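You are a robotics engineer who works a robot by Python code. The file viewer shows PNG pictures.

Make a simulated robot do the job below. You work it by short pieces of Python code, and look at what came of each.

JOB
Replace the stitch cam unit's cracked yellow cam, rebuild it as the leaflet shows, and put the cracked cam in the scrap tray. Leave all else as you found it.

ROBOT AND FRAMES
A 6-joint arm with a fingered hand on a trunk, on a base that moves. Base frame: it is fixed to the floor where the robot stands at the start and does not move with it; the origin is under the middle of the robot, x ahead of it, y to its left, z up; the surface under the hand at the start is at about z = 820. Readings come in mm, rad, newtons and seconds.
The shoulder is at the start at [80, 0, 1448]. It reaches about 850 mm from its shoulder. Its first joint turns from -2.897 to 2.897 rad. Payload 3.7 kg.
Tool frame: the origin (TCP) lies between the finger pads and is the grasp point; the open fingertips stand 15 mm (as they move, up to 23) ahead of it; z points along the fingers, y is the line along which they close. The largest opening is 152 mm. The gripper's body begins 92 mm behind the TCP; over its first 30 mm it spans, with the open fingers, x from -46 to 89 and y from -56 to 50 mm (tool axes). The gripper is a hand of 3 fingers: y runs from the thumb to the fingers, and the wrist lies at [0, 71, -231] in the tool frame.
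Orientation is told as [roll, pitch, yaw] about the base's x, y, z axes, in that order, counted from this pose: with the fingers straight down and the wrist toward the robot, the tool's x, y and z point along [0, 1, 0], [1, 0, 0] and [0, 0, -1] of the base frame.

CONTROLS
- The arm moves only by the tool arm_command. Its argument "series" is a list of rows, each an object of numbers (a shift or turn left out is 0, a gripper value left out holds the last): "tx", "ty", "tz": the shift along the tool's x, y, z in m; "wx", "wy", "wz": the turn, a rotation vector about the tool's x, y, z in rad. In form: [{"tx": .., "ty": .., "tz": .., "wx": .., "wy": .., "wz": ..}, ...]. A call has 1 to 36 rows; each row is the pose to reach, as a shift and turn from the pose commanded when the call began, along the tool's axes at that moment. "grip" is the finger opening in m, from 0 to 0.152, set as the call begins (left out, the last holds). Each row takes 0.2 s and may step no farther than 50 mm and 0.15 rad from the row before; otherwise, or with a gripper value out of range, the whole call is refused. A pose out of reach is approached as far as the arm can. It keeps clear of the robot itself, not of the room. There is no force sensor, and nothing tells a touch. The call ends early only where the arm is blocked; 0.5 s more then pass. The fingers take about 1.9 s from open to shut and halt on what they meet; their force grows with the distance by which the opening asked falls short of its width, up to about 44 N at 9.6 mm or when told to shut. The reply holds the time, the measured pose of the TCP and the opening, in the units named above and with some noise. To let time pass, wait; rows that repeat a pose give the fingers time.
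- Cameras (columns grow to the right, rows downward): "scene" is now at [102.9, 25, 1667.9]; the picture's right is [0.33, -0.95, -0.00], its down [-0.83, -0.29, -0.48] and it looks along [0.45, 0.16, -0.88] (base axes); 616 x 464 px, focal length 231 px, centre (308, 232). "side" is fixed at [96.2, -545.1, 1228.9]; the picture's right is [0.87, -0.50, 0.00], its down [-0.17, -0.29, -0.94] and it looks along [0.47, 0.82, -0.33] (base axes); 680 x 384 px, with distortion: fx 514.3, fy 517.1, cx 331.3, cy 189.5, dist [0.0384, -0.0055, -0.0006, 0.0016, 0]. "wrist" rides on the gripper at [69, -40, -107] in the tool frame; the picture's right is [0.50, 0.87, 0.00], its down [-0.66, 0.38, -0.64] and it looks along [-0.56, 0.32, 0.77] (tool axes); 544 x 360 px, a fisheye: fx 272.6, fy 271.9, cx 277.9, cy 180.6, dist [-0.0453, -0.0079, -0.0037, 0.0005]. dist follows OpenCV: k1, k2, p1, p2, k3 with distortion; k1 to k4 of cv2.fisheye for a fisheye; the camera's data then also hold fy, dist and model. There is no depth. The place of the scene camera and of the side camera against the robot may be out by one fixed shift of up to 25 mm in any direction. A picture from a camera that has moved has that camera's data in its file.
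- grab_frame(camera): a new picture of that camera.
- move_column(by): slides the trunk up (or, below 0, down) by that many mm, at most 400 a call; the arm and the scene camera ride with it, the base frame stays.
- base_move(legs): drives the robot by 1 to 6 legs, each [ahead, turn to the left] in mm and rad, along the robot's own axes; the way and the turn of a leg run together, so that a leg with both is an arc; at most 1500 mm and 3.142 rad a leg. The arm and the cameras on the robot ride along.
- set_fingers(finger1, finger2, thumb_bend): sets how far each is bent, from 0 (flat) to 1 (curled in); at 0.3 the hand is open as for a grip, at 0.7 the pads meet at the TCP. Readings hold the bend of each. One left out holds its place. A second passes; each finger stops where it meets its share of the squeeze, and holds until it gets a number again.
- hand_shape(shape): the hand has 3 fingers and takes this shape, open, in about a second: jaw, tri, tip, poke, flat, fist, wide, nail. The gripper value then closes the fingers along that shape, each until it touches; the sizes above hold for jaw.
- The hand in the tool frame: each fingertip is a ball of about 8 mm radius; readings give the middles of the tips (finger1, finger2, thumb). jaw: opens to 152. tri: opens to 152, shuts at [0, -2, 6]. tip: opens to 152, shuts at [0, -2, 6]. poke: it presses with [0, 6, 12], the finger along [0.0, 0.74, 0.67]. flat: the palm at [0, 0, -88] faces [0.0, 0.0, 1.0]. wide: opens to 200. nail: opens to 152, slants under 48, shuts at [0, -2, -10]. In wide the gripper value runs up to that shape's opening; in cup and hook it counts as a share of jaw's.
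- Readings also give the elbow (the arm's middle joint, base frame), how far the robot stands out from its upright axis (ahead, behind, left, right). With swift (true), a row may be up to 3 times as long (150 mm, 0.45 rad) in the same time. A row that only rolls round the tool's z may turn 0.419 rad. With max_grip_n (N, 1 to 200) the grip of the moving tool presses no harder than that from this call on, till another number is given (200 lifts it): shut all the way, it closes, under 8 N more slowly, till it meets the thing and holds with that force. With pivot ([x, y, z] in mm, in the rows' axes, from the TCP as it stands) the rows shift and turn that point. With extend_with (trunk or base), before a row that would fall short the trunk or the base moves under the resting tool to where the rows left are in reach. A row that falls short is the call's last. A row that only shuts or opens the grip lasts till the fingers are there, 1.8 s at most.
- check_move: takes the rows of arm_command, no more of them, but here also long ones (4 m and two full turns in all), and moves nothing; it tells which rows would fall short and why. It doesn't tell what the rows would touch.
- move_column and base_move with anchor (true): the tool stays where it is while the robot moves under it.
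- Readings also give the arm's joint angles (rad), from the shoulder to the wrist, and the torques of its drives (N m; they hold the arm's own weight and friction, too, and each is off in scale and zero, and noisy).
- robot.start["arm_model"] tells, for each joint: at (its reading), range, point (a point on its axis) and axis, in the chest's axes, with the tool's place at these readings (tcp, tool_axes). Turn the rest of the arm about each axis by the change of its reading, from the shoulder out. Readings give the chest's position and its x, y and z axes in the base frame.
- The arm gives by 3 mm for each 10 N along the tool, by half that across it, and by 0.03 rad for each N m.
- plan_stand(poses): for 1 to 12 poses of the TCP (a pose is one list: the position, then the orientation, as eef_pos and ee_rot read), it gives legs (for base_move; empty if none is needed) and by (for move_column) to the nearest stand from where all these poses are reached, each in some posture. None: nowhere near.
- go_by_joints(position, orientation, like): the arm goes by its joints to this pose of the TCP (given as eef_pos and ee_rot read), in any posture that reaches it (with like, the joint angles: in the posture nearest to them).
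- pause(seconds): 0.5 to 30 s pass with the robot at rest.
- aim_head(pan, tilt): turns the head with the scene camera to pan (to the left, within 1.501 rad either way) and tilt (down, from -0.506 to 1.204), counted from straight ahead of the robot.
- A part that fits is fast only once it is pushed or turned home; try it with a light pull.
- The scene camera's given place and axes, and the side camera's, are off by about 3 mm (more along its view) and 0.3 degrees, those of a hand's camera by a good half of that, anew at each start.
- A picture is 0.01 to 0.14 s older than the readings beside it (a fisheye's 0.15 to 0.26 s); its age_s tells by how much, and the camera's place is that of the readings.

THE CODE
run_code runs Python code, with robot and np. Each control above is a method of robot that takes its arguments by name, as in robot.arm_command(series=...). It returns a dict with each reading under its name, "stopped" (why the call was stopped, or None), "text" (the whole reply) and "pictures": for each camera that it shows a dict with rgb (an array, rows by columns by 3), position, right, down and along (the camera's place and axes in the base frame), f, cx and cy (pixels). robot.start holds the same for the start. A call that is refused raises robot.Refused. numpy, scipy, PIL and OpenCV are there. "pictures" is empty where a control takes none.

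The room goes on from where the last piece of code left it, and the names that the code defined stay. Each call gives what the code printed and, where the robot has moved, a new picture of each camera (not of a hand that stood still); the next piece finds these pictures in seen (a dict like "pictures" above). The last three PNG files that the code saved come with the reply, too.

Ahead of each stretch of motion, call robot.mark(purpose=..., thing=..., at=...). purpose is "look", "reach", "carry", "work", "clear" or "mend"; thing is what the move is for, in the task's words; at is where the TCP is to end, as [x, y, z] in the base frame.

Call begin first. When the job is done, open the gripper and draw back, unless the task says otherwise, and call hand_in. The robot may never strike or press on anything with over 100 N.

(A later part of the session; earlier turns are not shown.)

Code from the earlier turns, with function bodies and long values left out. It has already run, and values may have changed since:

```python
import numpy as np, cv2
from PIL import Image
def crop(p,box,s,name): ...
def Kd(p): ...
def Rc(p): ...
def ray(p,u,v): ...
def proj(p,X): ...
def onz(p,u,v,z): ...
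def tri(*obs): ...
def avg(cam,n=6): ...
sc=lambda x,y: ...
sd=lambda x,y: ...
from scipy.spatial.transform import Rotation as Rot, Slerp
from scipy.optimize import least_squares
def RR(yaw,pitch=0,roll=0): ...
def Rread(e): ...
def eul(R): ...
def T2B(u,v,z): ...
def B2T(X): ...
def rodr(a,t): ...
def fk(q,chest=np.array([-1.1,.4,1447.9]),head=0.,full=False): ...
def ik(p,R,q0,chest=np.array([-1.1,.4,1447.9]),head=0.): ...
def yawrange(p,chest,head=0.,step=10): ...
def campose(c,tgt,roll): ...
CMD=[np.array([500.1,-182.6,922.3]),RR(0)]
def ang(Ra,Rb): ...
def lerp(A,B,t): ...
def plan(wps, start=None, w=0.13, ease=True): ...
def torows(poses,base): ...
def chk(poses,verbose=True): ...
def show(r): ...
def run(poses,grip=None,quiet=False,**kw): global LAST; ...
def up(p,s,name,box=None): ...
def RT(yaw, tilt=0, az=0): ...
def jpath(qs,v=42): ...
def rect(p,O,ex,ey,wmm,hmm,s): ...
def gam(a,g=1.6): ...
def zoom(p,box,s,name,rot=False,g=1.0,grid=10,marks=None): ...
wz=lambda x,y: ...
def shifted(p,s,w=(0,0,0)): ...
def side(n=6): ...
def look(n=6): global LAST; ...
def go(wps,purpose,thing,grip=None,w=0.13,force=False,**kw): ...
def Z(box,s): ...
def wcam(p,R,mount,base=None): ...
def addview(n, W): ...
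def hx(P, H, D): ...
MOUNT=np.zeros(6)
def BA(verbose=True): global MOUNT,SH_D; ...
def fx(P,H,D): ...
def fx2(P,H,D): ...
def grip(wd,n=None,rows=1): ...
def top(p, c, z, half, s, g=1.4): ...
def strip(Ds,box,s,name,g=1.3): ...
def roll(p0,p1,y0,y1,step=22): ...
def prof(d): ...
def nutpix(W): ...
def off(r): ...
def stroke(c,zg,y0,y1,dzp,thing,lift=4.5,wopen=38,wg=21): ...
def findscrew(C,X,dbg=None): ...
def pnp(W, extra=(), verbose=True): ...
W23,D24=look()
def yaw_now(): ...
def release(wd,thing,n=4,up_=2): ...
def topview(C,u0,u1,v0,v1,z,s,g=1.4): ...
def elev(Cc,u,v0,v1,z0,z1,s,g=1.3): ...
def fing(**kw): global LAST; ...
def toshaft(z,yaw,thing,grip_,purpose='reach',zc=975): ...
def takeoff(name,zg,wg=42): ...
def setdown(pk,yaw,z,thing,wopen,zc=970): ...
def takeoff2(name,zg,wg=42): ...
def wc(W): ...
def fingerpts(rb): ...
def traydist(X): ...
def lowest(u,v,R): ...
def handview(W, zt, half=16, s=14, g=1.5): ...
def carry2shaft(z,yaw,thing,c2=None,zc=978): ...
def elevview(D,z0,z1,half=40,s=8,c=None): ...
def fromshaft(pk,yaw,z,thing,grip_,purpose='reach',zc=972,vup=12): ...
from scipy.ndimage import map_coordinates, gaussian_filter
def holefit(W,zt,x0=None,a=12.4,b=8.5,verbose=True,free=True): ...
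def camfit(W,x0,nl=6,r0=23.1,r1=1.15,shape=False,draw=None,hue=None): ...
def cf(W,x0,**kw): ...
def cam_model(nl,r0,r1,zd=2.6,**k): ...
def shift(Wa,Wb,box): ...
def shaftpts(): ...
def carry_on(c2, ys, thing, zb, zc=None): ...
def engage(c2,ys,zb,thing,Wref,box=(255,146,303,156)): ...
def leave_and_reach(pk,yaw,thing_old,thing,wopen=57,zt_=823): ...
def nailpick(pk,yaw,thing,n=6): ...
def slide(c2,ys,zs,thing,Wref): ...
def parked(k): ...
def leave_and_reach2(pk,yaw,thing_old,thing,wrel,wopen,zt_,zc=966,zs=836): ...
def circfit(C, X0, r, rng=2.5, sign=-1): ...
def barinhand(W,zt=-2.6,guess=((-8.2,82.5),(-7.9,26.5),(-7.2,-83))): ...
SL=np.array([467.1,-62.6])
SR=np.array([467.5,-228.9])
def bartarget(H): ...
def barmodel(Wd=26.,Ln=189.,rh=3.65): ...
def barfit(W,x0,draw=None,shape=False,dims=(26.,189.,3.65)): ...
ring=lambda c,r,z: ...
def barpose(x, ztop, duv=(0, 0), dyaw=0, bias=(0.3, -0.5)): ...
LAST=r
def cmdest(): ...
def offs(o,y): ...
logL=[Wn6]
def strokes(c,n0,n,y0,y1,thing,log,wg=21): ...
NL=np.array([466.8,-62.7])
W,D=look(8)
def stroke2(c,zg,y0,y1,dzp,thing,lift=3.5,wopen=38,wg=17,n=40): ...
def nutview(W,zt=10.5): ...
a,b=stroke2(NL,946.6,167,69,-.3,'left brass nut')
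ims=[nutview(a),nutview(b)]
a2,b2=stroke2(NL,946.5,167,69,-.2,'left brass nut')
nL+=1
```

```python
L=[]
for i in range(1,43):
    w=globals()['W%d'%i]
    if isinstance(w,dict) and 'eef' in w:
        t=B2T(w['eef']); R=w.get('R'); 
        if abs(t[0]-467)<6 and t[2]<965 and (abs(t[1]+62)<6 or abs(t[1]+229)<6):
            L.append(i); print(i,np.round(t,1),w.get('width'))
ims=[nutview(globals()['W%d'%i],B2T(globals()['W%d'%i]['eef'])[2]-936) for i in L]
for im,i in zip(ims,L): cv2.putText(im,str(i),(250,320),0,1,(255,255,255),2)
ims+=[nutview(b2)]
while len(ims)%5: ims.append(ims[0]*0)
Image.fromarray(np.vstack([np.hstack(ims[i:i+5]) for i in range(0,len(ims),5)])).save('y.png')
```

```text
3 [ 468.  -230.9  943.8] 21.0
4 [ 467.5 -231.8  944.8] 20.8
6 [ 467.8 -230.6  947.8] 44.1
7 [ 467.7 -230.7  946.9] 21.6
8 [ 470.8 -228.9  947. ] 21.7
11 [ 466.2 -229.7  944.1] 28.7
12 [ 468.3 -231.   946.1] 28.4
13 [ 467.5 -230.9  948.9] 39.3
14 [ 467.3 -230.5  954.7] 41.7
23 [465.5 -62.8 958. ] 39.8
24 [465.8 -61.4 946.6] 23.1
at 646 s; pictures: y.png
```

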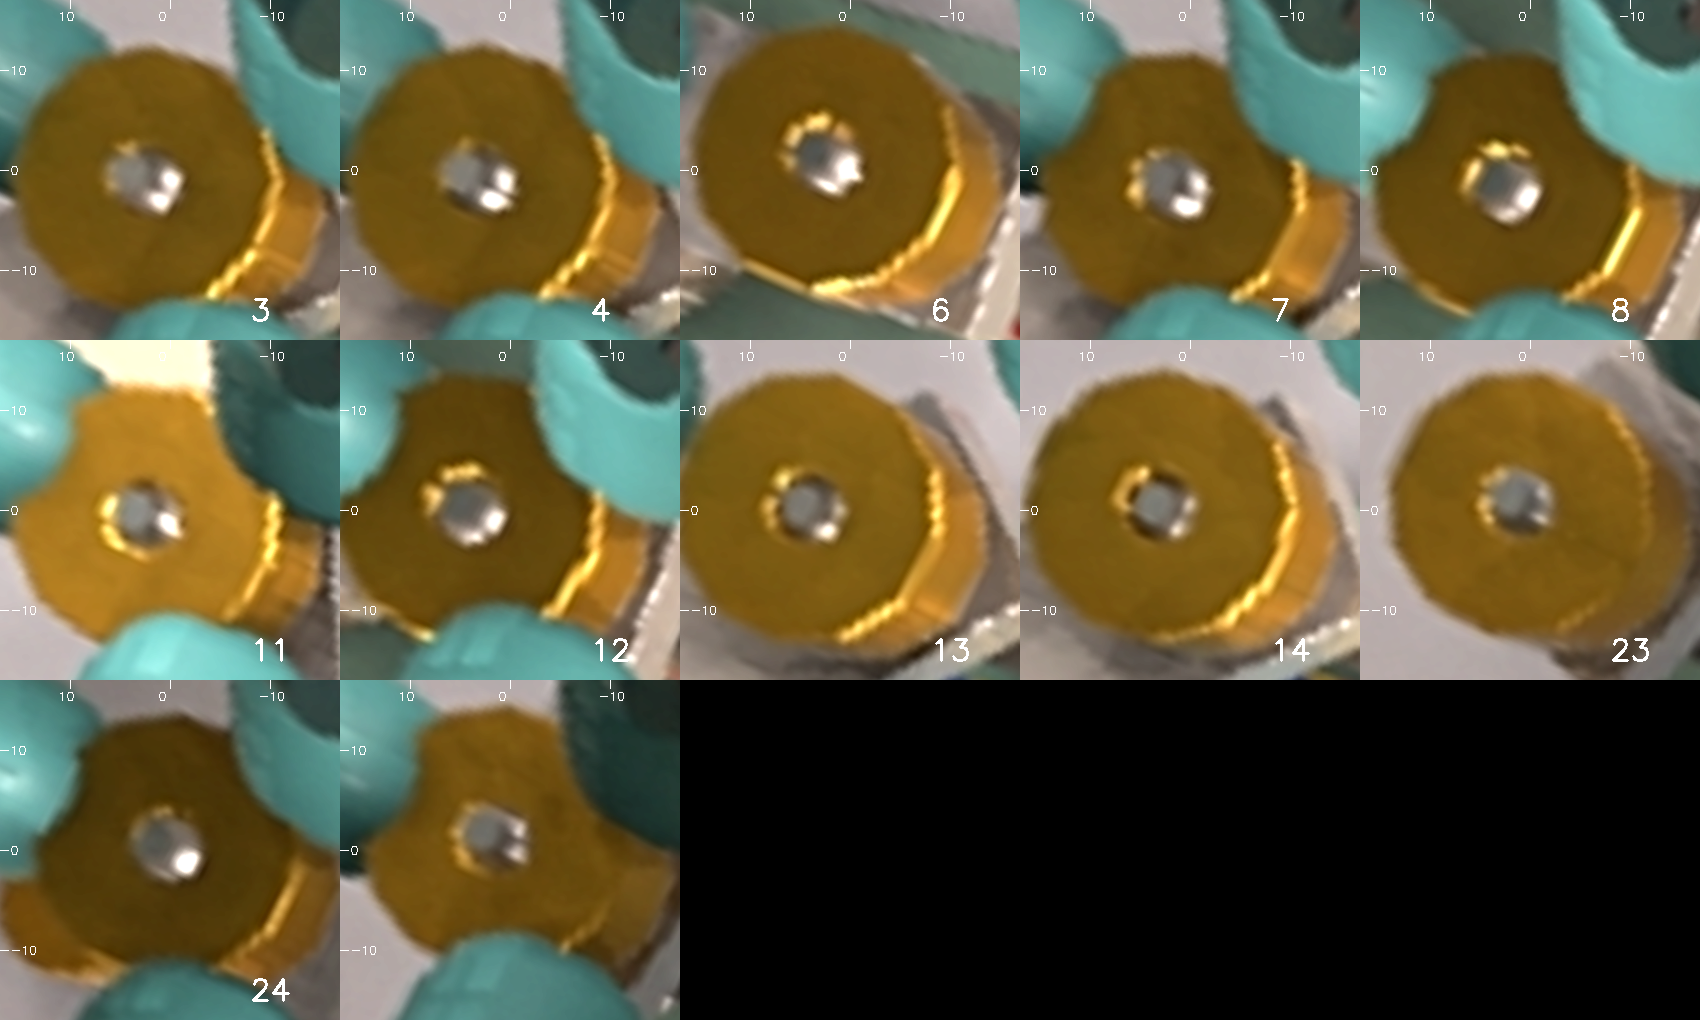

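```python
def nutphase(W,zt=10.5,c0=(.7,1.2),show_=None):
    C=wcam(T2B(0,0,0),RT(123),MOUNT,W); img=W['rgb'].astype(float)
    br=gaussian_filter((img[...,0]-img[...,2])/(img[...,0]+img[...,2]+10),.45); lum=gaussian_filter(np.log(img.sum(2)+20),.45)
    teal=gaussian_filter(((img[...,1]>img[...,0]*1.15)).astype(float),1.0)
    ths=np.radians(np.r_[np.arange(-40,50,2.),np.arange(80,170,2.)]); rs=np.arange(10,16,.05); P=[]
    for t in ths:
        X=np.array([T2B(c0[0]+r*np.cos(t),c0[1]+r*np.sin(t),-zt) for r in rs]); uv=proj(C,X); mc=lambda f: map_coordinates(f,[uv[:,1],uv[:,0]],order=1)
        b=mc(br); g=-(np.roll(b,-5)-np.roll(b,5)); g[:5]=0; g[-5:]=0; k=g.argmax()
        if g[k]>.08 and mc(teal)[min(k+10,len(rs)-1)]<.1:
            w=np.maximum(g[max(k-12,0):k+13]-g[k]*.5,0); r=(w*rs[max(k-12,0):k+13]).sum()/w.sum(); P.append([c0[0]+r*np.cos(t),c0[1]+r*np.sin(t)])
    P=np.array(P); res=[]
    for ph in np.arange(0,30,.5):
        def f(x):
            d=P-x[:2]; a=(np.degrees(np.arctan2(d[:,1],d[:,0]))-ph)%30-15; return np.hypot(*d.T)*np.cos(np.radians(a))-x[2]
        r=least_squares(f,[*c0,12.6],loss='soft_l1',f_scale=.1); res.append((r.cost,ph,r.x))
    b=min(res,key=lambda x:x[0]); return b[1],len(P),round(b[0]/max(x[0] for x in res),2),np.round(b[2],2)
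for nm,W_,y in (('a14',a,167),('b14',b,69),('a15',a2,167),('b15',b2,69)):
    r=nutphase(W_); print(nm,r,'world',(r[0]+y-123)%30)
for i,W_ in enumerate(logL): 
    r=nutphase(W_); print(i+1,r,'world',(r[0]+69-123)%30)
print(nutphase(W23,22))
```

```text
a14 (np.float64(19.0), 50, np.float64(0.89), array([ 0.46,  3.44, 12.96])) world 3.0
b14 (np.float64(28.5), 47, np.float64(0.09), array([ 0.74,  2.59, 12.71])) world 4.5
a15 (np.float64(13.5), 49, np.float64(0.92), array([ 0.6 ,  2.92, 13.46])) world 27.5
b15 (np.float64(24.0), 53, np.float64(0.62), array([ 1.22,  1.68, 12.52])) world 0.0
1 (np.float64(28.0), 59, np.float64(0.42), array([ 1.45,  3.3 , 12.73])) world 4.0
2 (np.float64(23.0), 56, np.float64(0.16), array([ 1.04,  2.06, 12.78])) world 29.0
3 (np.float64(14.5), 60, np.float64(0.23), array([-0.39,  1.82, 12.72])) world 20.5
4 (np.float64(8.0), 58, np.float64(0.18), array([-0.07,  1.66, 12.74])) world 14.0
5 (np.float64(2.0), 59, np.float64(0.32), array([ 0.58,  0.94, 12.68])) world 8.0
6 (np.float64(25.0), 61, np.float64(0.28), array([ 0.87,  1.56, 12.83])) world 1.0
7 (np.float64(21.5), 57, np.float64(0.29), array([ 1.42,  0.8 , 12.94])) world 27.5
8 (np.float64(11.5), 57, np.float64(0.2), array([ 1.13,  2.12, 12.82])) world 17.5
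9 (np.float64(5.5), 61, np.float64(0.23), array([ 0.37,  1.98, 12.67])) world 11.5
10 (np.float64(27.5), 56, np.float64(0.24), array([-0.6 ,  0.67, 12.73])) world 3.5
11 (np.float64(19.5), 56, np.float64(0.32), array([-0.2 ,  0.4 , 12.59])) world 25.5
12 (np.float64(13.5), 57, np.float64(0.25), array([ 0.8 ,  0.67, 12.68])) world 19.5
13 (np.float64(9.0), 54, np.float64(0.16), array([ 0.62, -0.3 , 12.64])) world 15.0
(np.float64(18.0), 90, np.float64(0.19), array([ 0.64,  0.87, 12.64]))
at 646 s; pictures: none, as the robot has not moved
```

```python
a3,b3=stroke2(NL,946.4,144,69,-.1,'left brass nut'); nL+=1
b3q=avg('wrist',10); print(nutphase(a3),nutphase(b3),nutphase(b3q))
Image.fromarray(np.hstack([nutview(b),nutview(b2),nutview(a3),nutview(b3q)])).save('y.png'); Image.fromarray(elevview(side(20),910,975,35,10,c=SL)).save('s.png')
```

```text
t 652.1 T [468.1  -61.97 946.3 ] cmdT [466.8 -62.7 946.3] rpy [-0.11  0.17 89.78] yaw_t 69.0 w 24.7 stop None chest z 1474.9
   q [-0.44  0.37  1.37 -0.69 -1.98 -1.33] tau [ 1.05 12.35  7.05 -1.41 -0.05  0.37] tips [[15.3, 9.4, 4.5], [-14.6, 8.9, 4.1], [-0.1, -17.9, 4.9]]
  look: eef [468.14 -61.87 946.4 ] eef-cmd [1.34 0.83 0.1 ] rot err [-0.23  0.    0.21] cam [  68.41  -40.92 -107.24]
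   tau [0.97, 12.66, 0.71, 7.28, -1.71, -0.02, 0.4]
(np.float64(10.0), 49, np.float64(0.25), array([ 0.11,  0.41, 12.46])) (np.float64(11.0), 51, np.float64(0.22), array([-0.34, -0.32, 12.52])) (np.float64(11.5), 50, np.float64(0.24), array([-0.34, -0.34, 12.53]))
at 653 s; pictures: scene, wrist, side, y.png, s.png
```

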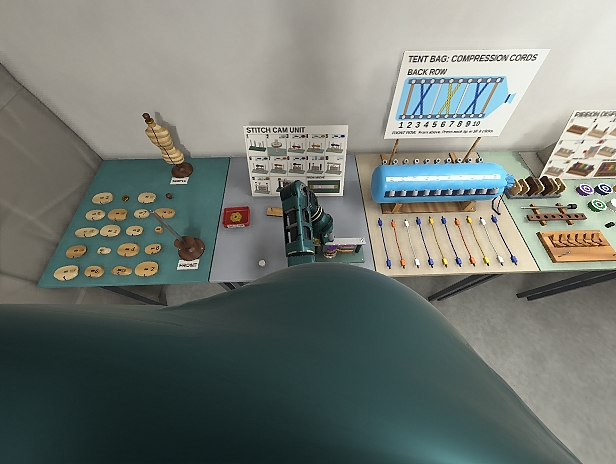

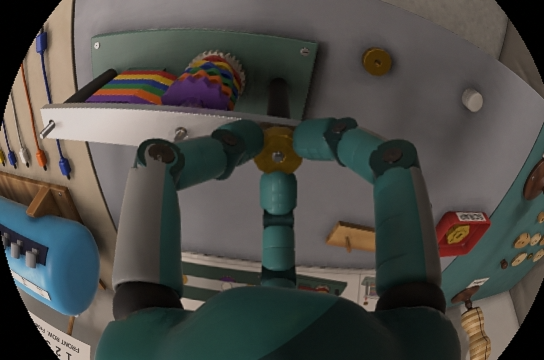

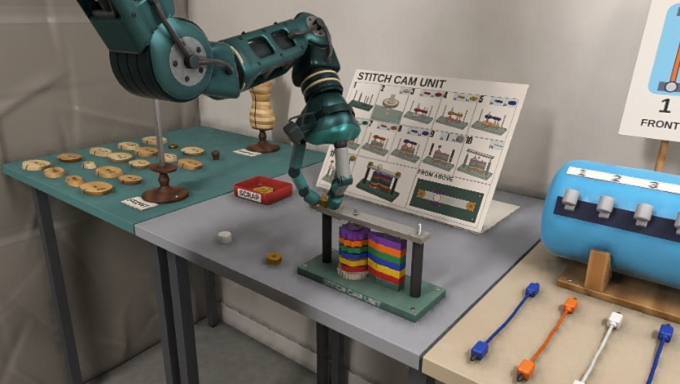

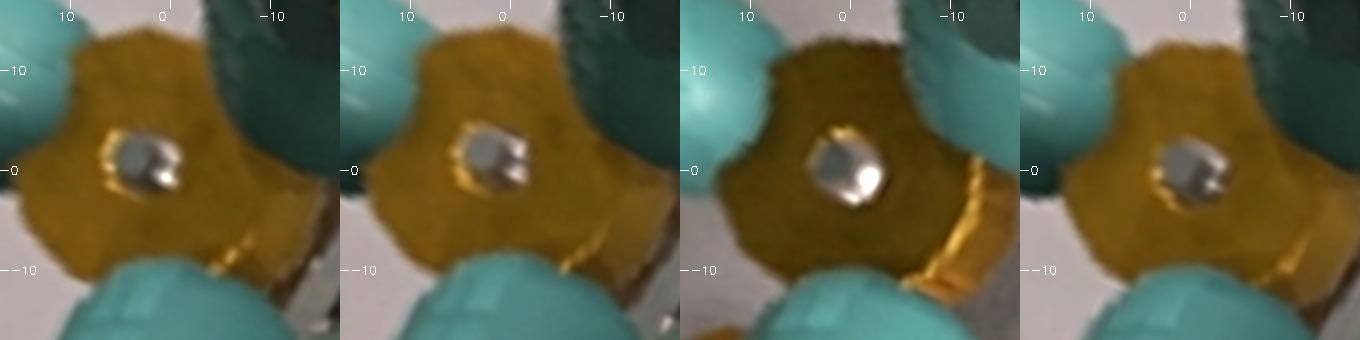

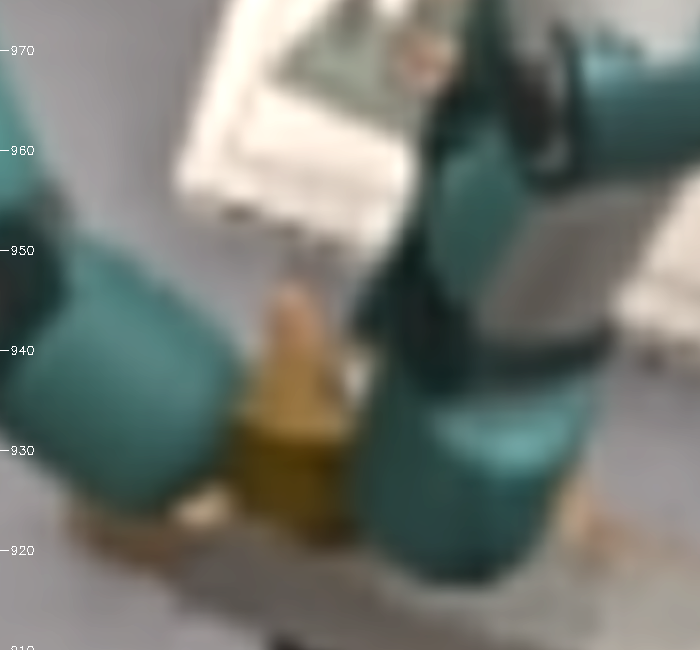

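```python
a4,b4=stroke2(NL,946.4,167,69,-.2,'left brass nut'); nL+=1
b4q=avg('wrist',10); print(nutphase(a4),nutphase(b4q))
Image.fromarray(np.hstack([nutview(b3q),nutview(a4),nutview(b4q)])).save('y.png'); Image.fromarray(elevview(side(20),910,975,35,10,c=SL)).save('s.png')
```

```text
t 659.1 T [465.92 -64.34 947.9 ] cmdT [466.8 -62.7 946.2] rpy [-0.4   0.34 90.3 ] yaw_t 69.5 w 24.3 stop None chest z 1474.8
   q [-0.44  0.36  1.38 -0.7  -1.98 -1.34] tau [-1.56 11.48  5.56 -0.02 -0.11  0.28] tips [[16.0, 9.7, 4.5], [-16.1, 9.2, 5.2], [-0.1, -14.7, 3.6]]
  look: eef [465.73 -64.27 947.9 ] eef-cmd [-1.07 -1.57  1.7 ] rot err [-0.46 -0.23  0.27] cam [  69.92  -41.17 -106.95]
   tau [-1.25, 11.68, 0.56, 5.75, -0.06, 0.2, 0.37]
(np.float64(7.0), 50, np.float64(0.96), array([-0.21,  1.12, 13.54])) (np.float64(13.5), 48, np.float64(0.2), array([-1.3 ,  1.97, 12.56]))
at 660 s; pictures: scene, wrist, side, y.png, s.png
```

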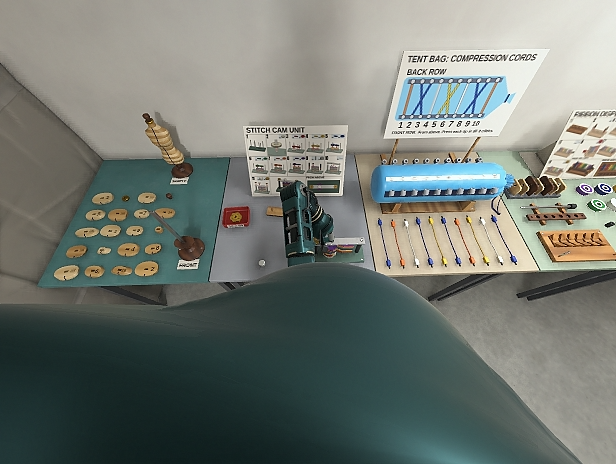

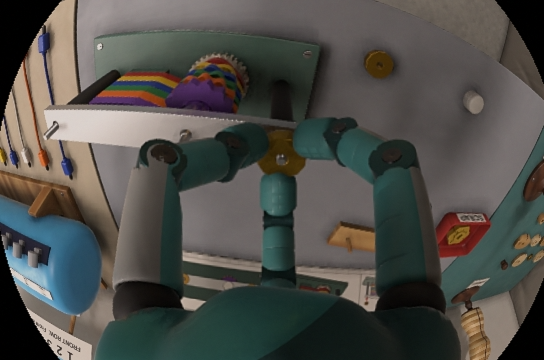

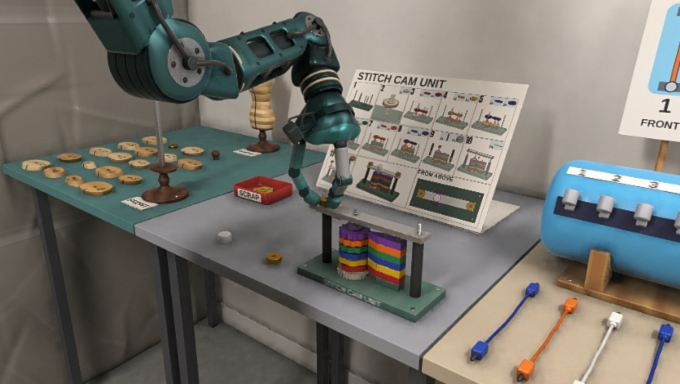

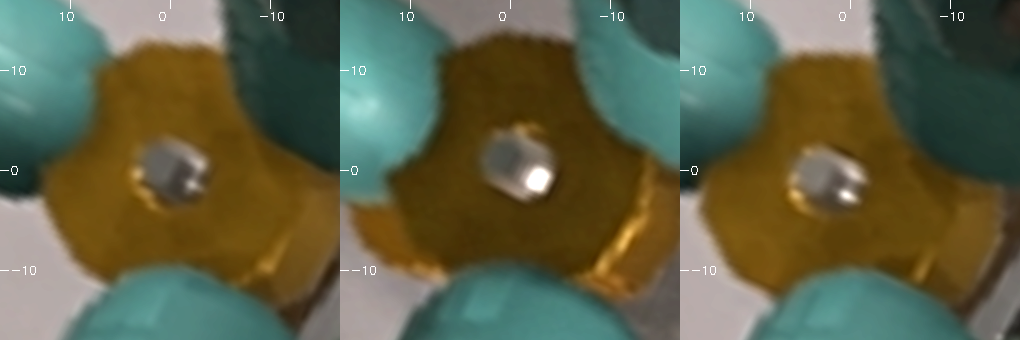

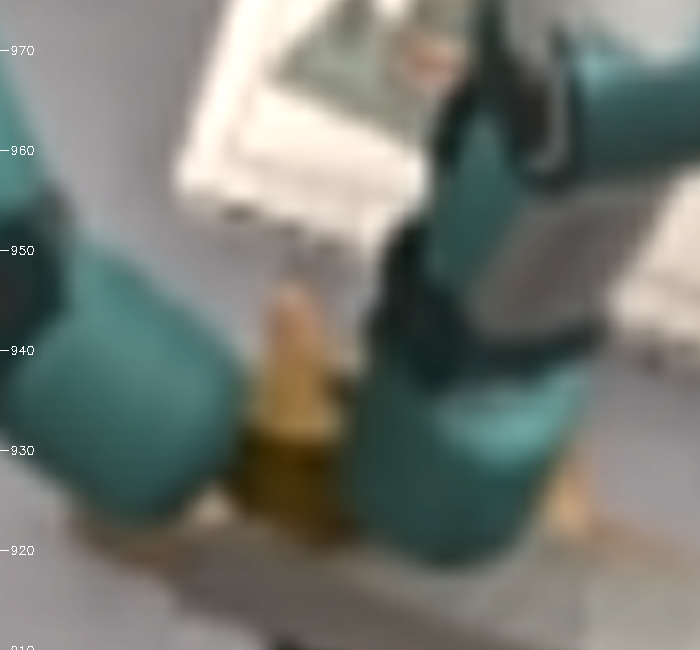

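```python
a5,b5=stroke2(NL,945.9,114,69,-.1,'left brass nut',n=200,wg=15); nL+=1
b5q=avg('wrist',10); print(nutphase(a5),nutphase(b5q))
Image.fromarray(np.hstack([nutview(b4q),nutview(a5),nutview(b5q)])).save('y.png'); Image.fromarray(elevview(side(20),910,975,35,10,c=SL)).save('s.png')
```

```text
t 664.5 T [469.9  -63.72 945.5 ] cmdT [466.8 -62.7 945.8] rpy [-0.34 -0.06 90.81] yaw_t 70.0 w 24.5 stop None chest z 1475.1
   q [-0.44  0.36  1.38 -0.69 -1.97 -1.34] tau [ 0.61  7.13  4.67 -0.79 -1.51 -0.07] tips [[16.8, 10.0, 5.5], [-11.8, 6.7, 3.8], [0.1, -17.1, 4.1]]
  look: eef [469.9  -63.72 945.6 ] eef-cmd [ 3.1  -1.02 -0.2 ] rot err [ 0.17 -0.4   0.67] cam [  67.99  -40.62 -107.7 ]
   tau [-0.59, 7.78, 0.85, 4.25, -0.72, -1.74, -0.2]
(np.float64(1.5), 52, np.float64(0.6), array([ 1.47,  2.  , 12.54])) (np.float64(2.0), 37, np.float64(0.27), array([-2.48, -1.52, 12.78]))
at 665 s; pictures: scene, wrist, side, y.png, s.png
```

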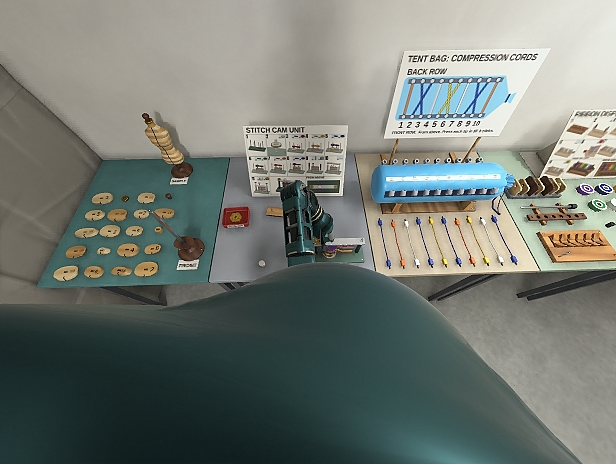

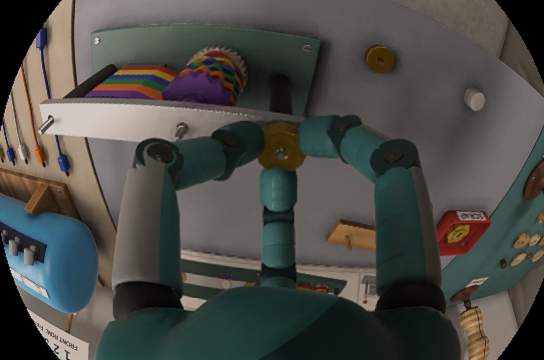

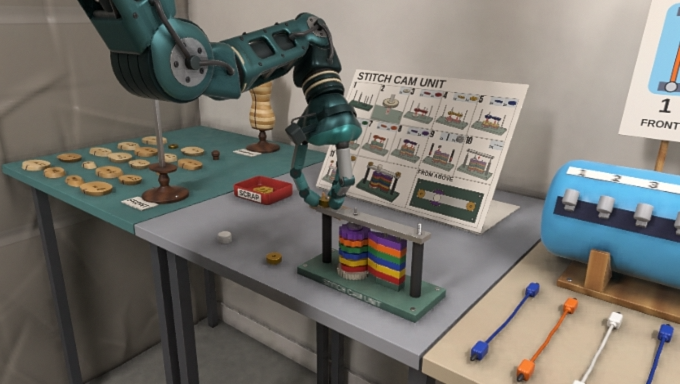

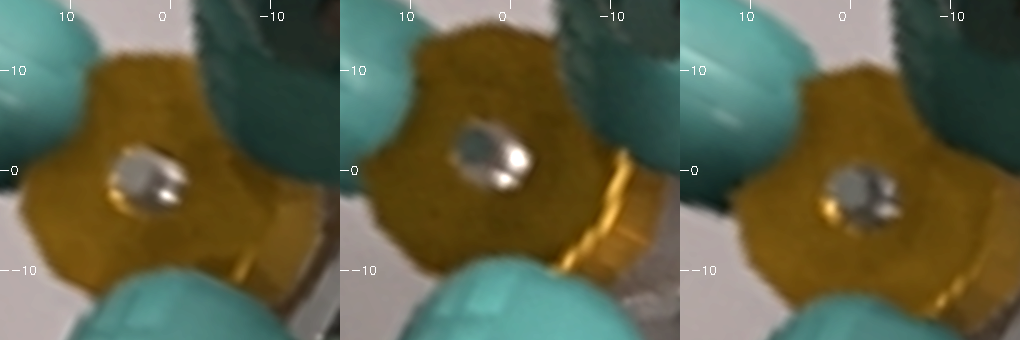

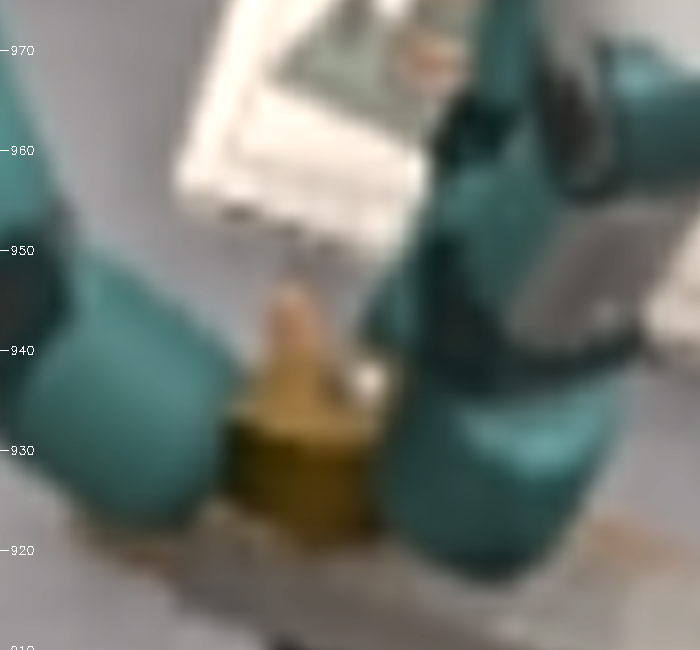

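```python
y23=np.degrees(Rot.from_matrix(W23['R']@RT(0).T).as_rotvec()[2]); print(y23)
robot.mark(purpose='clear',thing='left brass nut',at=T2B(*NL,958).tolist())
run([(T2B(*NL,z),RT(69)) for z in (946,947.5,952,958)],grip=42)
Wn9,D=look(14)
ims=[topview(wc(W_),447,487,-82,-42,936,16,g=1.8) for W_ in (W23,Wn9)]
Image.fromarray(np.hstack(ims)).save('y.png'); Image.fromarray(elevview(side(20),910,975,35,10,c=SL)).save('s.png')
print(nutphase(W23,22),nutphase(Wn9,22))
```

```text
76.02980678420502
t 667.1 T [465.9  -62.41 958.4 ] cmdT [466.8 -62.7 958. ] rpy [ 0.    0.17 89.84] yaw_t 69.0 w 43.4 stop None chest z 1474.8
   q [-0.44  0.37  1.41 -0.7  -2.01 -1.36] tau [-0.61 10.47  4.86 -0.53 -0.12  0.  ] tips [[25.7, 15.7, 5.8], [-26.1, 15.3, 6.0], [0.1, -28.6, 5.6]]
  look: eef [465.94 -62.32 958.3 ] eef-cmd [-0.86  0.38  0.3 ] rot err [-0.17  0.    0.04] cam [  68.29  -40.91 -106.58]
(np.float64(18.0), 90, np.float64(0.19), array([ 0.64,  0.87, 12.64])) (np.float64(2.5), 90, np.float64(0.33), array([-0.17,  1.09, 12.66]))
at 668 s; pictures: scene, wrist, side, y.png, s.png
```

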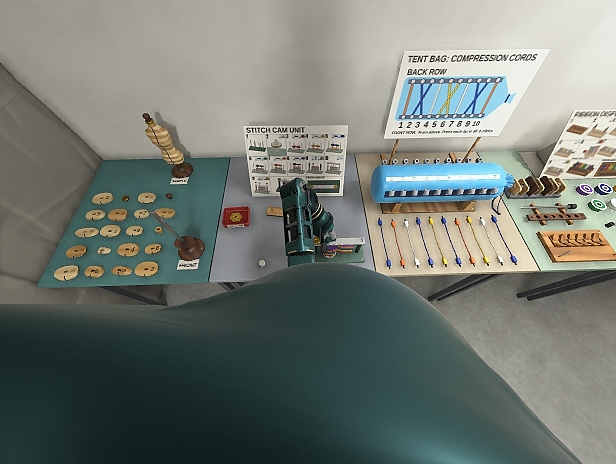

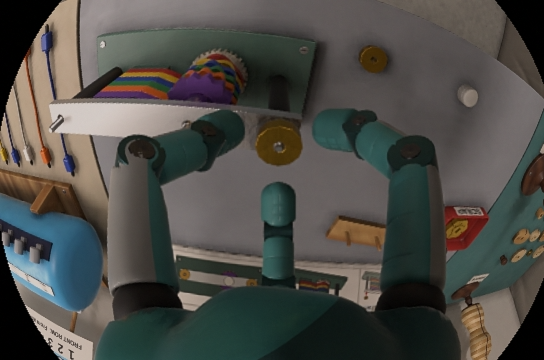

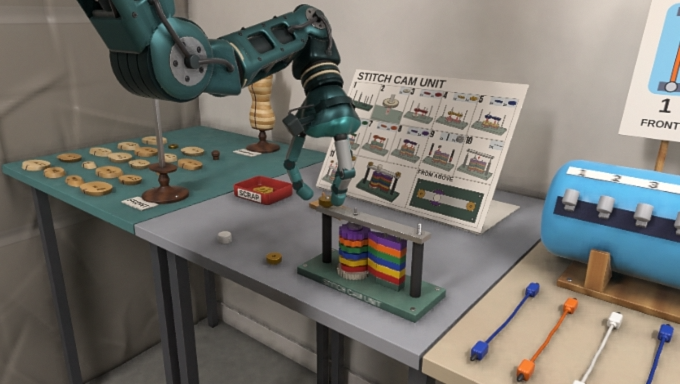

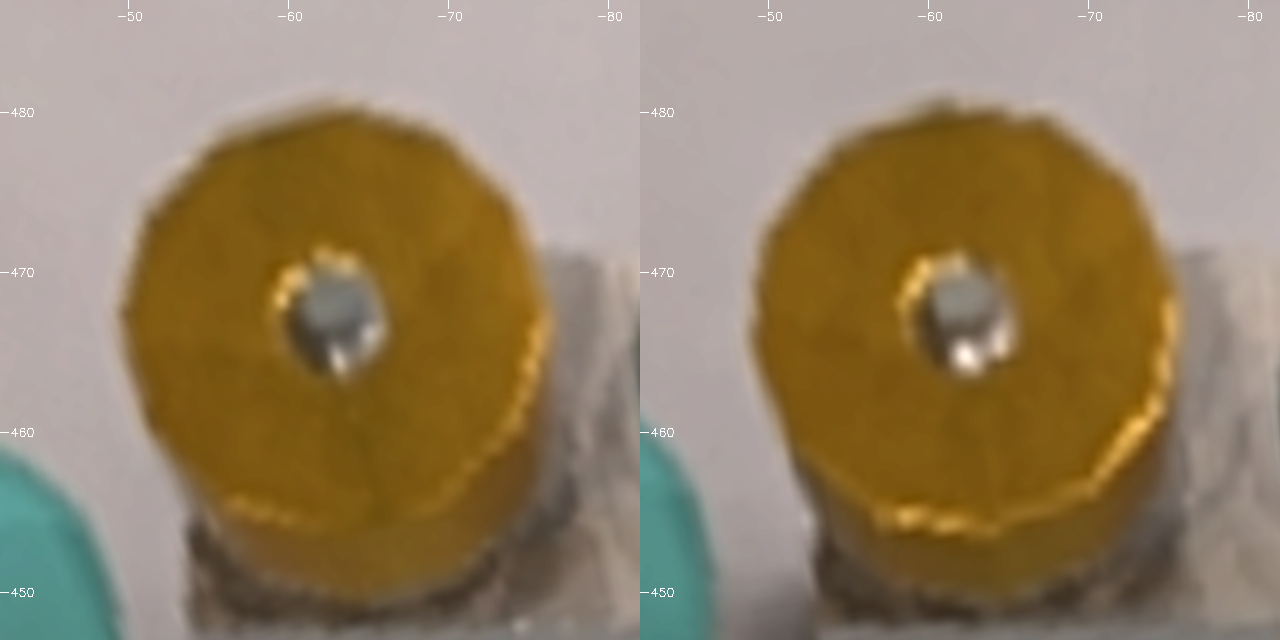

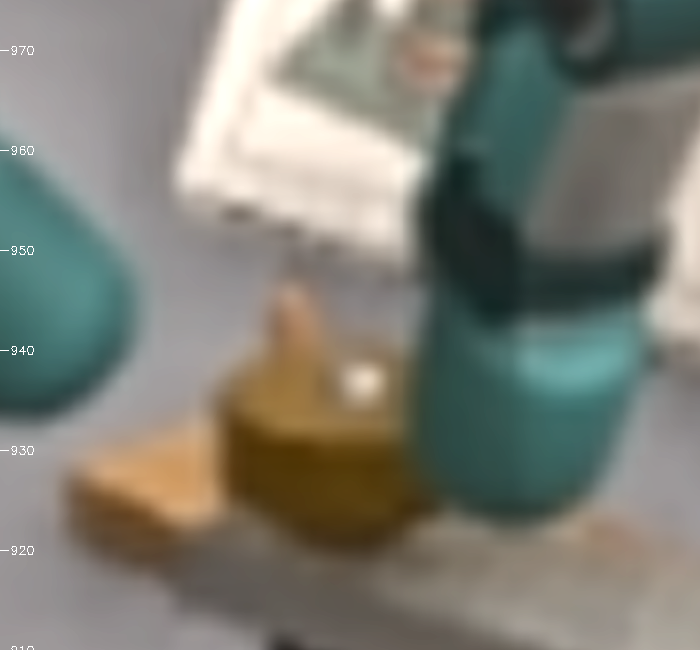

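```python
pn=np.array([426.,20.8]); yn=105
go([(T2B(466,-61,972),RT(80),12,6),(T2B(432,8,968),RT(98),28,20),(T2B(*pn,900),RT(yn),30,10),(T2B(*pn,850),RT(yn),18)],'reach','right brass nut',grip=42,)
Wm0,D=look(6); C=wc(Wm0); X=B2T(circfit(C,T2B(*pn,826.3),3.4)); print(X,nutphase(Wm0,B2T(Wm0['eef'])[2]-826.3,c0=(0,0)))
Image.fromarray(topview(C,401,451,-4,46,826.3,10,g=1.7)).save('y.png'); Image.fromarray(elev(side(12),467.5,-255,-40,890,960,5)).save('s.png')
```

```text
t 670.3 T [425.78  20.65 851.2 ] cmdT [426.   20.8 850. ] rpy [ -0.29   0.11 125.76] yaw_t 105.0 w 43.4 stop None chest z 1474.8
   q [-0.7   0.18  1.28 -0.7  -1.53 -1.44] tau [-0.68  7.38  5.95 -0.7  -0.2  -0.01] tips [[25.7, 15.7, 5.8], [-26.1, 15.3, 6.0], [0.1, -28.6, 5.6]]
  look: eef [425.43  20.57 851.4 ] eef-cmd [-0.57 -0.23  1.4 ] rot err [ 0.07 -0.3  -0.04] cam [  68.97  -40.24 -106.17]
[425.74  19.79 826.3 ] (np.float64(12.0), 90, np.float64(0.84), array([-0.27, -1.12, 13.62]))
at 671 s; pictures: scene, wrist, side, y.png, s.png
```

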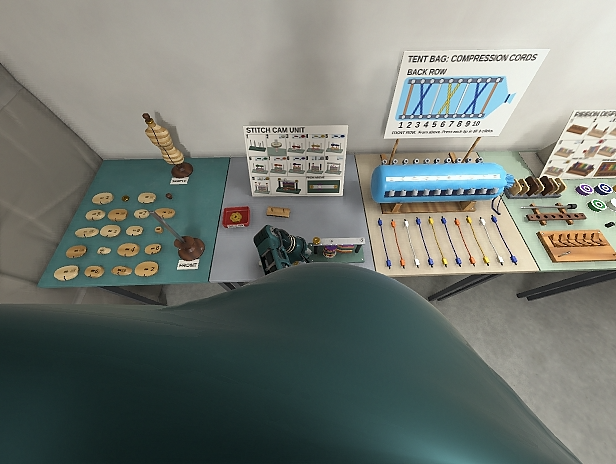

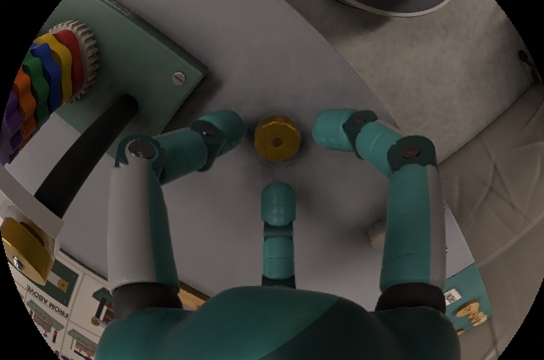

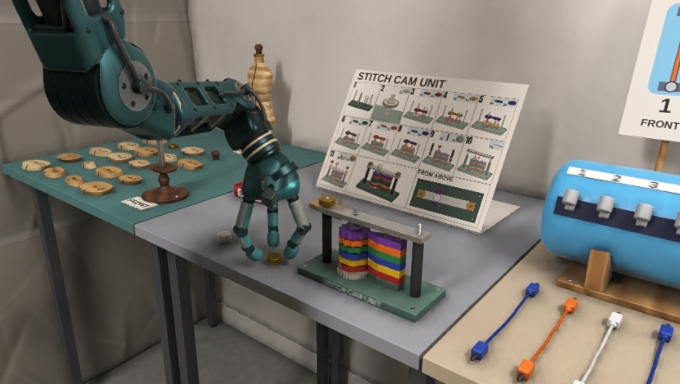

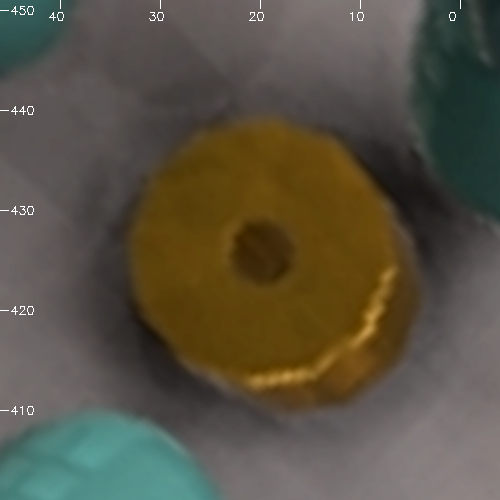

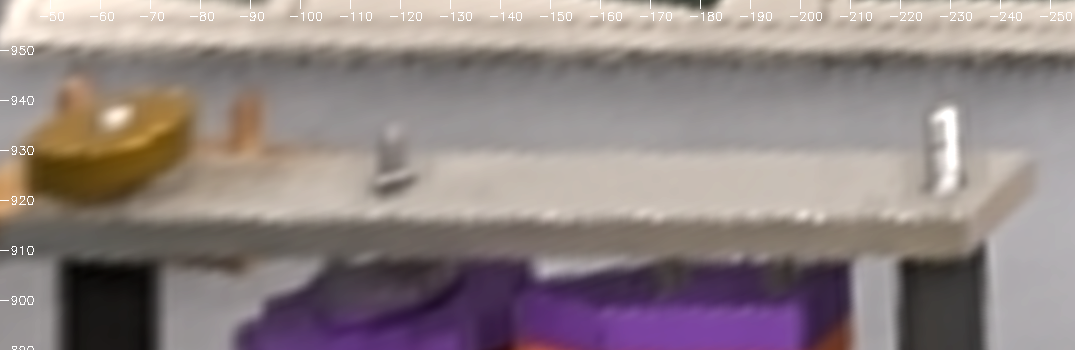

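```python
pn=np.array([425.6,19.7])
go([(T2B(*pn,835.0),RT(yn),7)],'reach','right brass nut')
grip(20,20)
Wm1,D=look(6); print(np.linalg.norm(Wm1['tips'][:,:2],axis=1),LAST['gripper_width'])
robot.mark(purpose='carry',thing='right brass nut',at=T2B(*pn,858).tolist())
run([(T2B(*pn,z),RT(yn)) for z in (840,849,858)])
Wm2,D=look(6); print(np.linalg.norm(Wm2['tips'][:,:2],axis=1),LAST['gripper_width'])
zt=B2T(Wm1['eef'])[2]-826.6; Ch=wcam(T2B(0,0,0),RT(123),MOUNT,Wm2); om=B2T(circfit(Ch,T2B(0,.5,-zt),3.4)); print(zt,om)
Image.fromarray(np.hstack([handview(Wm1,zt,25,12),handview(Wm2,zt,25,12)])).save('y.png'); Image.fromarray(elevview(side(12),810,880,50,8,c=pn)).save('s.png')
```

```text
t 671.8 T [425.4   19.08 836.1 ] cmdT [425.6  19.7 835. ] rpy [ -0.17   0.11 125.71] yaw_t 104.9 w 43.4 stop None chest z 1474.8
   q [-0.7   0.19  1.21 -0.7  -1.48 -1.4 ] tau [-0.43  7.21  5.45 -0.68 -0.1  -0.06] tips [[25.7, 15.7, 5.8], [-26.1, 15.3, 6.0], [0.1, -28.6, 5.6]]
t 673.3 T [425.27  19.02 836.1 ] cmdT [425.6  19.7 835. ] rpy [ -0.29   0.11 125.76] yaw_t 105.0 w 28.1 stop None chest z 1474.8
   q [-0.7   0.19  1.21 -0.7  -1.48 -1.4 ] tau [-0.33  7.88  5.5  -0.64 -0.21 -0.06] tips [[16.4, 8.9, 4.3], [-16.0, 8.3, 3.9], [0.6, -18.1, 4.7]]
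  look: eef [425.44  19.17 836.1 ] eef-cmd [-0.16 -0.53  1.1 ] rot err [ 0.07 -0.3  -0.04] cam [  68.97  -39.38 -106.47]
[18.66 18.02 18.11] 28.1
t 674.9 T [424.08  20.12 858.5 ] cmdT [425.6  19.7 858. ] rpy [ -0.29   0.11 125.76] yaw_t 105.0 w 28.3 stop None chest z 1474.8
   q [-0.7   0.17  1.33 -0.69 -1.56 -1.46] tau [-0.54  7.9   5.22 -0.63 -0.17 -0.02] tips [[16.4, 8.9, 4.3], [-16.0, 8.3, 3.9], [0.6, -18.1, 4.7]]
  look: eef [424.05  20.02 858.4 ] eef-cmd [-1.55  0.32  0.4 ] rot err [ 0.07 -0.3  -0.04] cam [  68.92  -41.38 -107.86]
[18.66 18.02 18.11] 28.4
9.5 [-0.85 -0.24 -9.5 ]
at 675 s; pictures: scene, wrist, side, y.png, s.png
```

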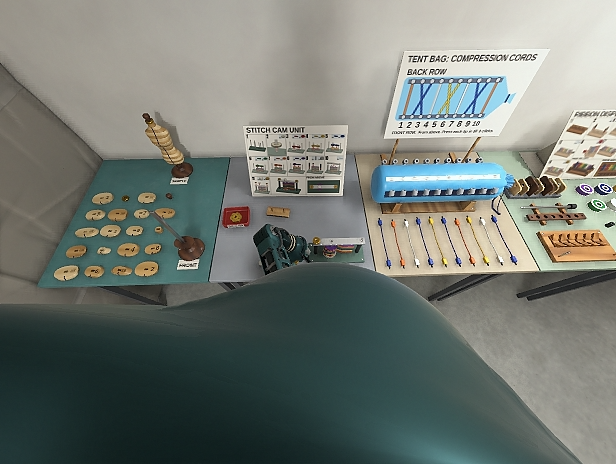

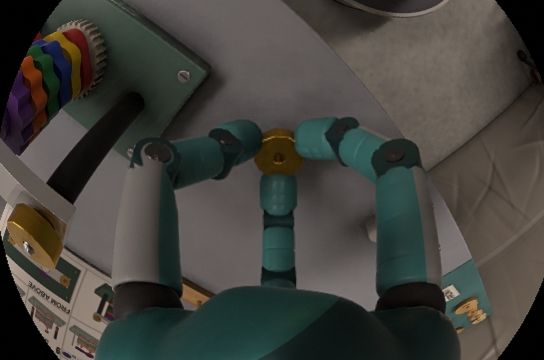

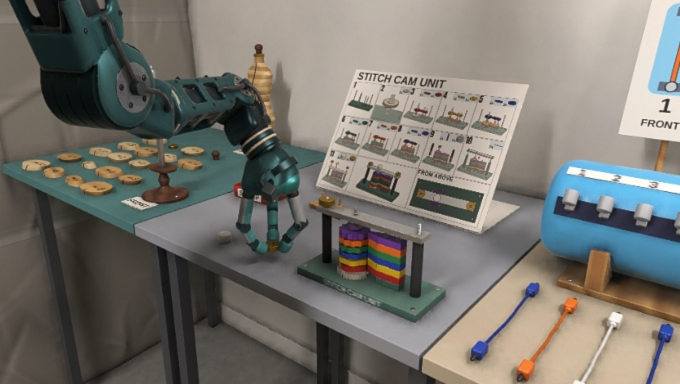

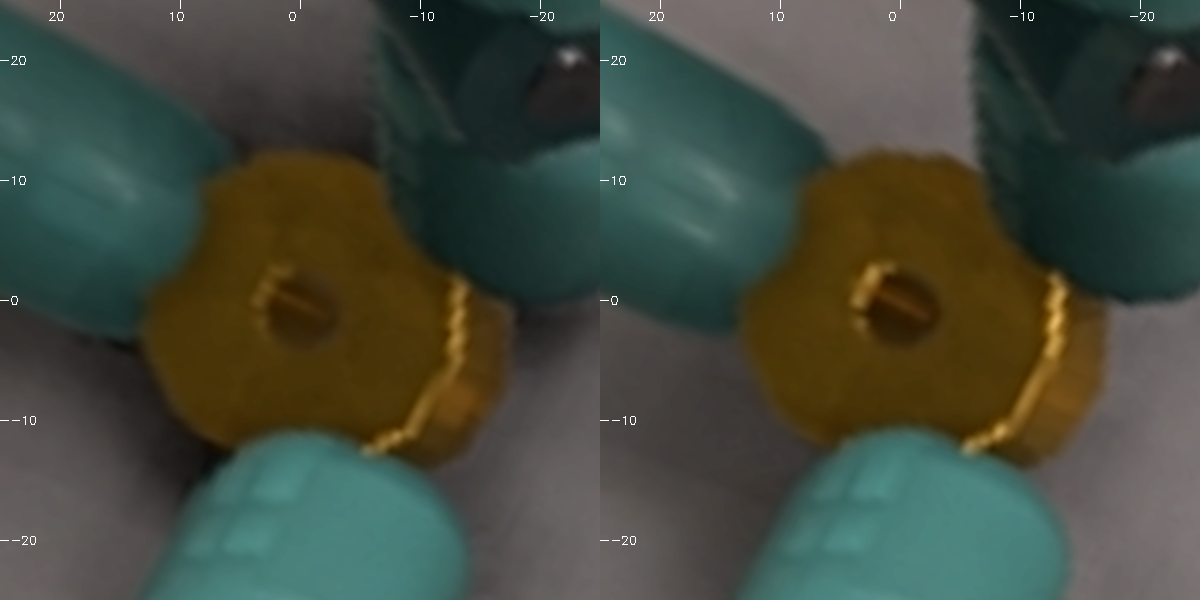

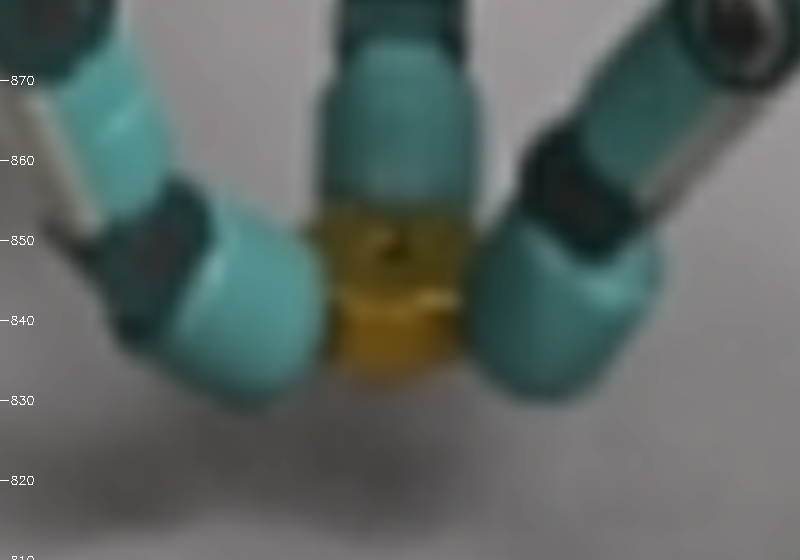

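```python
cr=np.array([468.1,-228.9]); ys=143
wps=[(T2B(425.6,17,930),RT(108),28,20),(T2B(432,-25,980),RT(114),34,22),(T2B(cr[0]-1,cr[1]+5,978),RT(ys),38,8),(T2B(*cr,965),RT(ys),6)]
go(wps,'carry','right brass nut')
Wm3,D=look(10); C=pnp(Wm3); print(LAST['gripper_width'])
zoom(Wm3,(215,60,345,215),6,'y.png',g=1.6,marks=[proj(C,ring(SR,3,939)),proj(C,ring(SR,3.5,923))]); Image.fromarray(elevview(side(20),910,975,35,13,c=SR)).save('s.png')
```

```text
t 678.5 T [ 467.39 -229.43  967.6 ] cmdT [ 468.1 -228.9  965. ] rpy [  0.29  -0.11 163.81] yaw_t 143.0 w 28.3 stop None chest z 1474.8
   q [ 0.07  0.23  1.65 -0.15 -1.2  -2.93] tau [-0.84  9.01  6.64 -0.28  0.59 -0.04] tips [[16.4, 8.9, 4.3], [-16.0, 8.3, 3.9], [0.6, -18.1, 4.7]]
  look: eef [ 467.53 -229.05  967.8 ] eef-cmd [-0.57 -0.15  2.8 ] rot err [-0.28  0.08  0.01] cam [  69.5   -39.71 -106.25]
  pnp n 2 cost 0.5 hand [ 467.66 -228.98  967.19] hand-cmd [-0.44 -0.08  2.19]
28.4
at 679 s; pictures: scene, wrist, side, y.png, s.png
```

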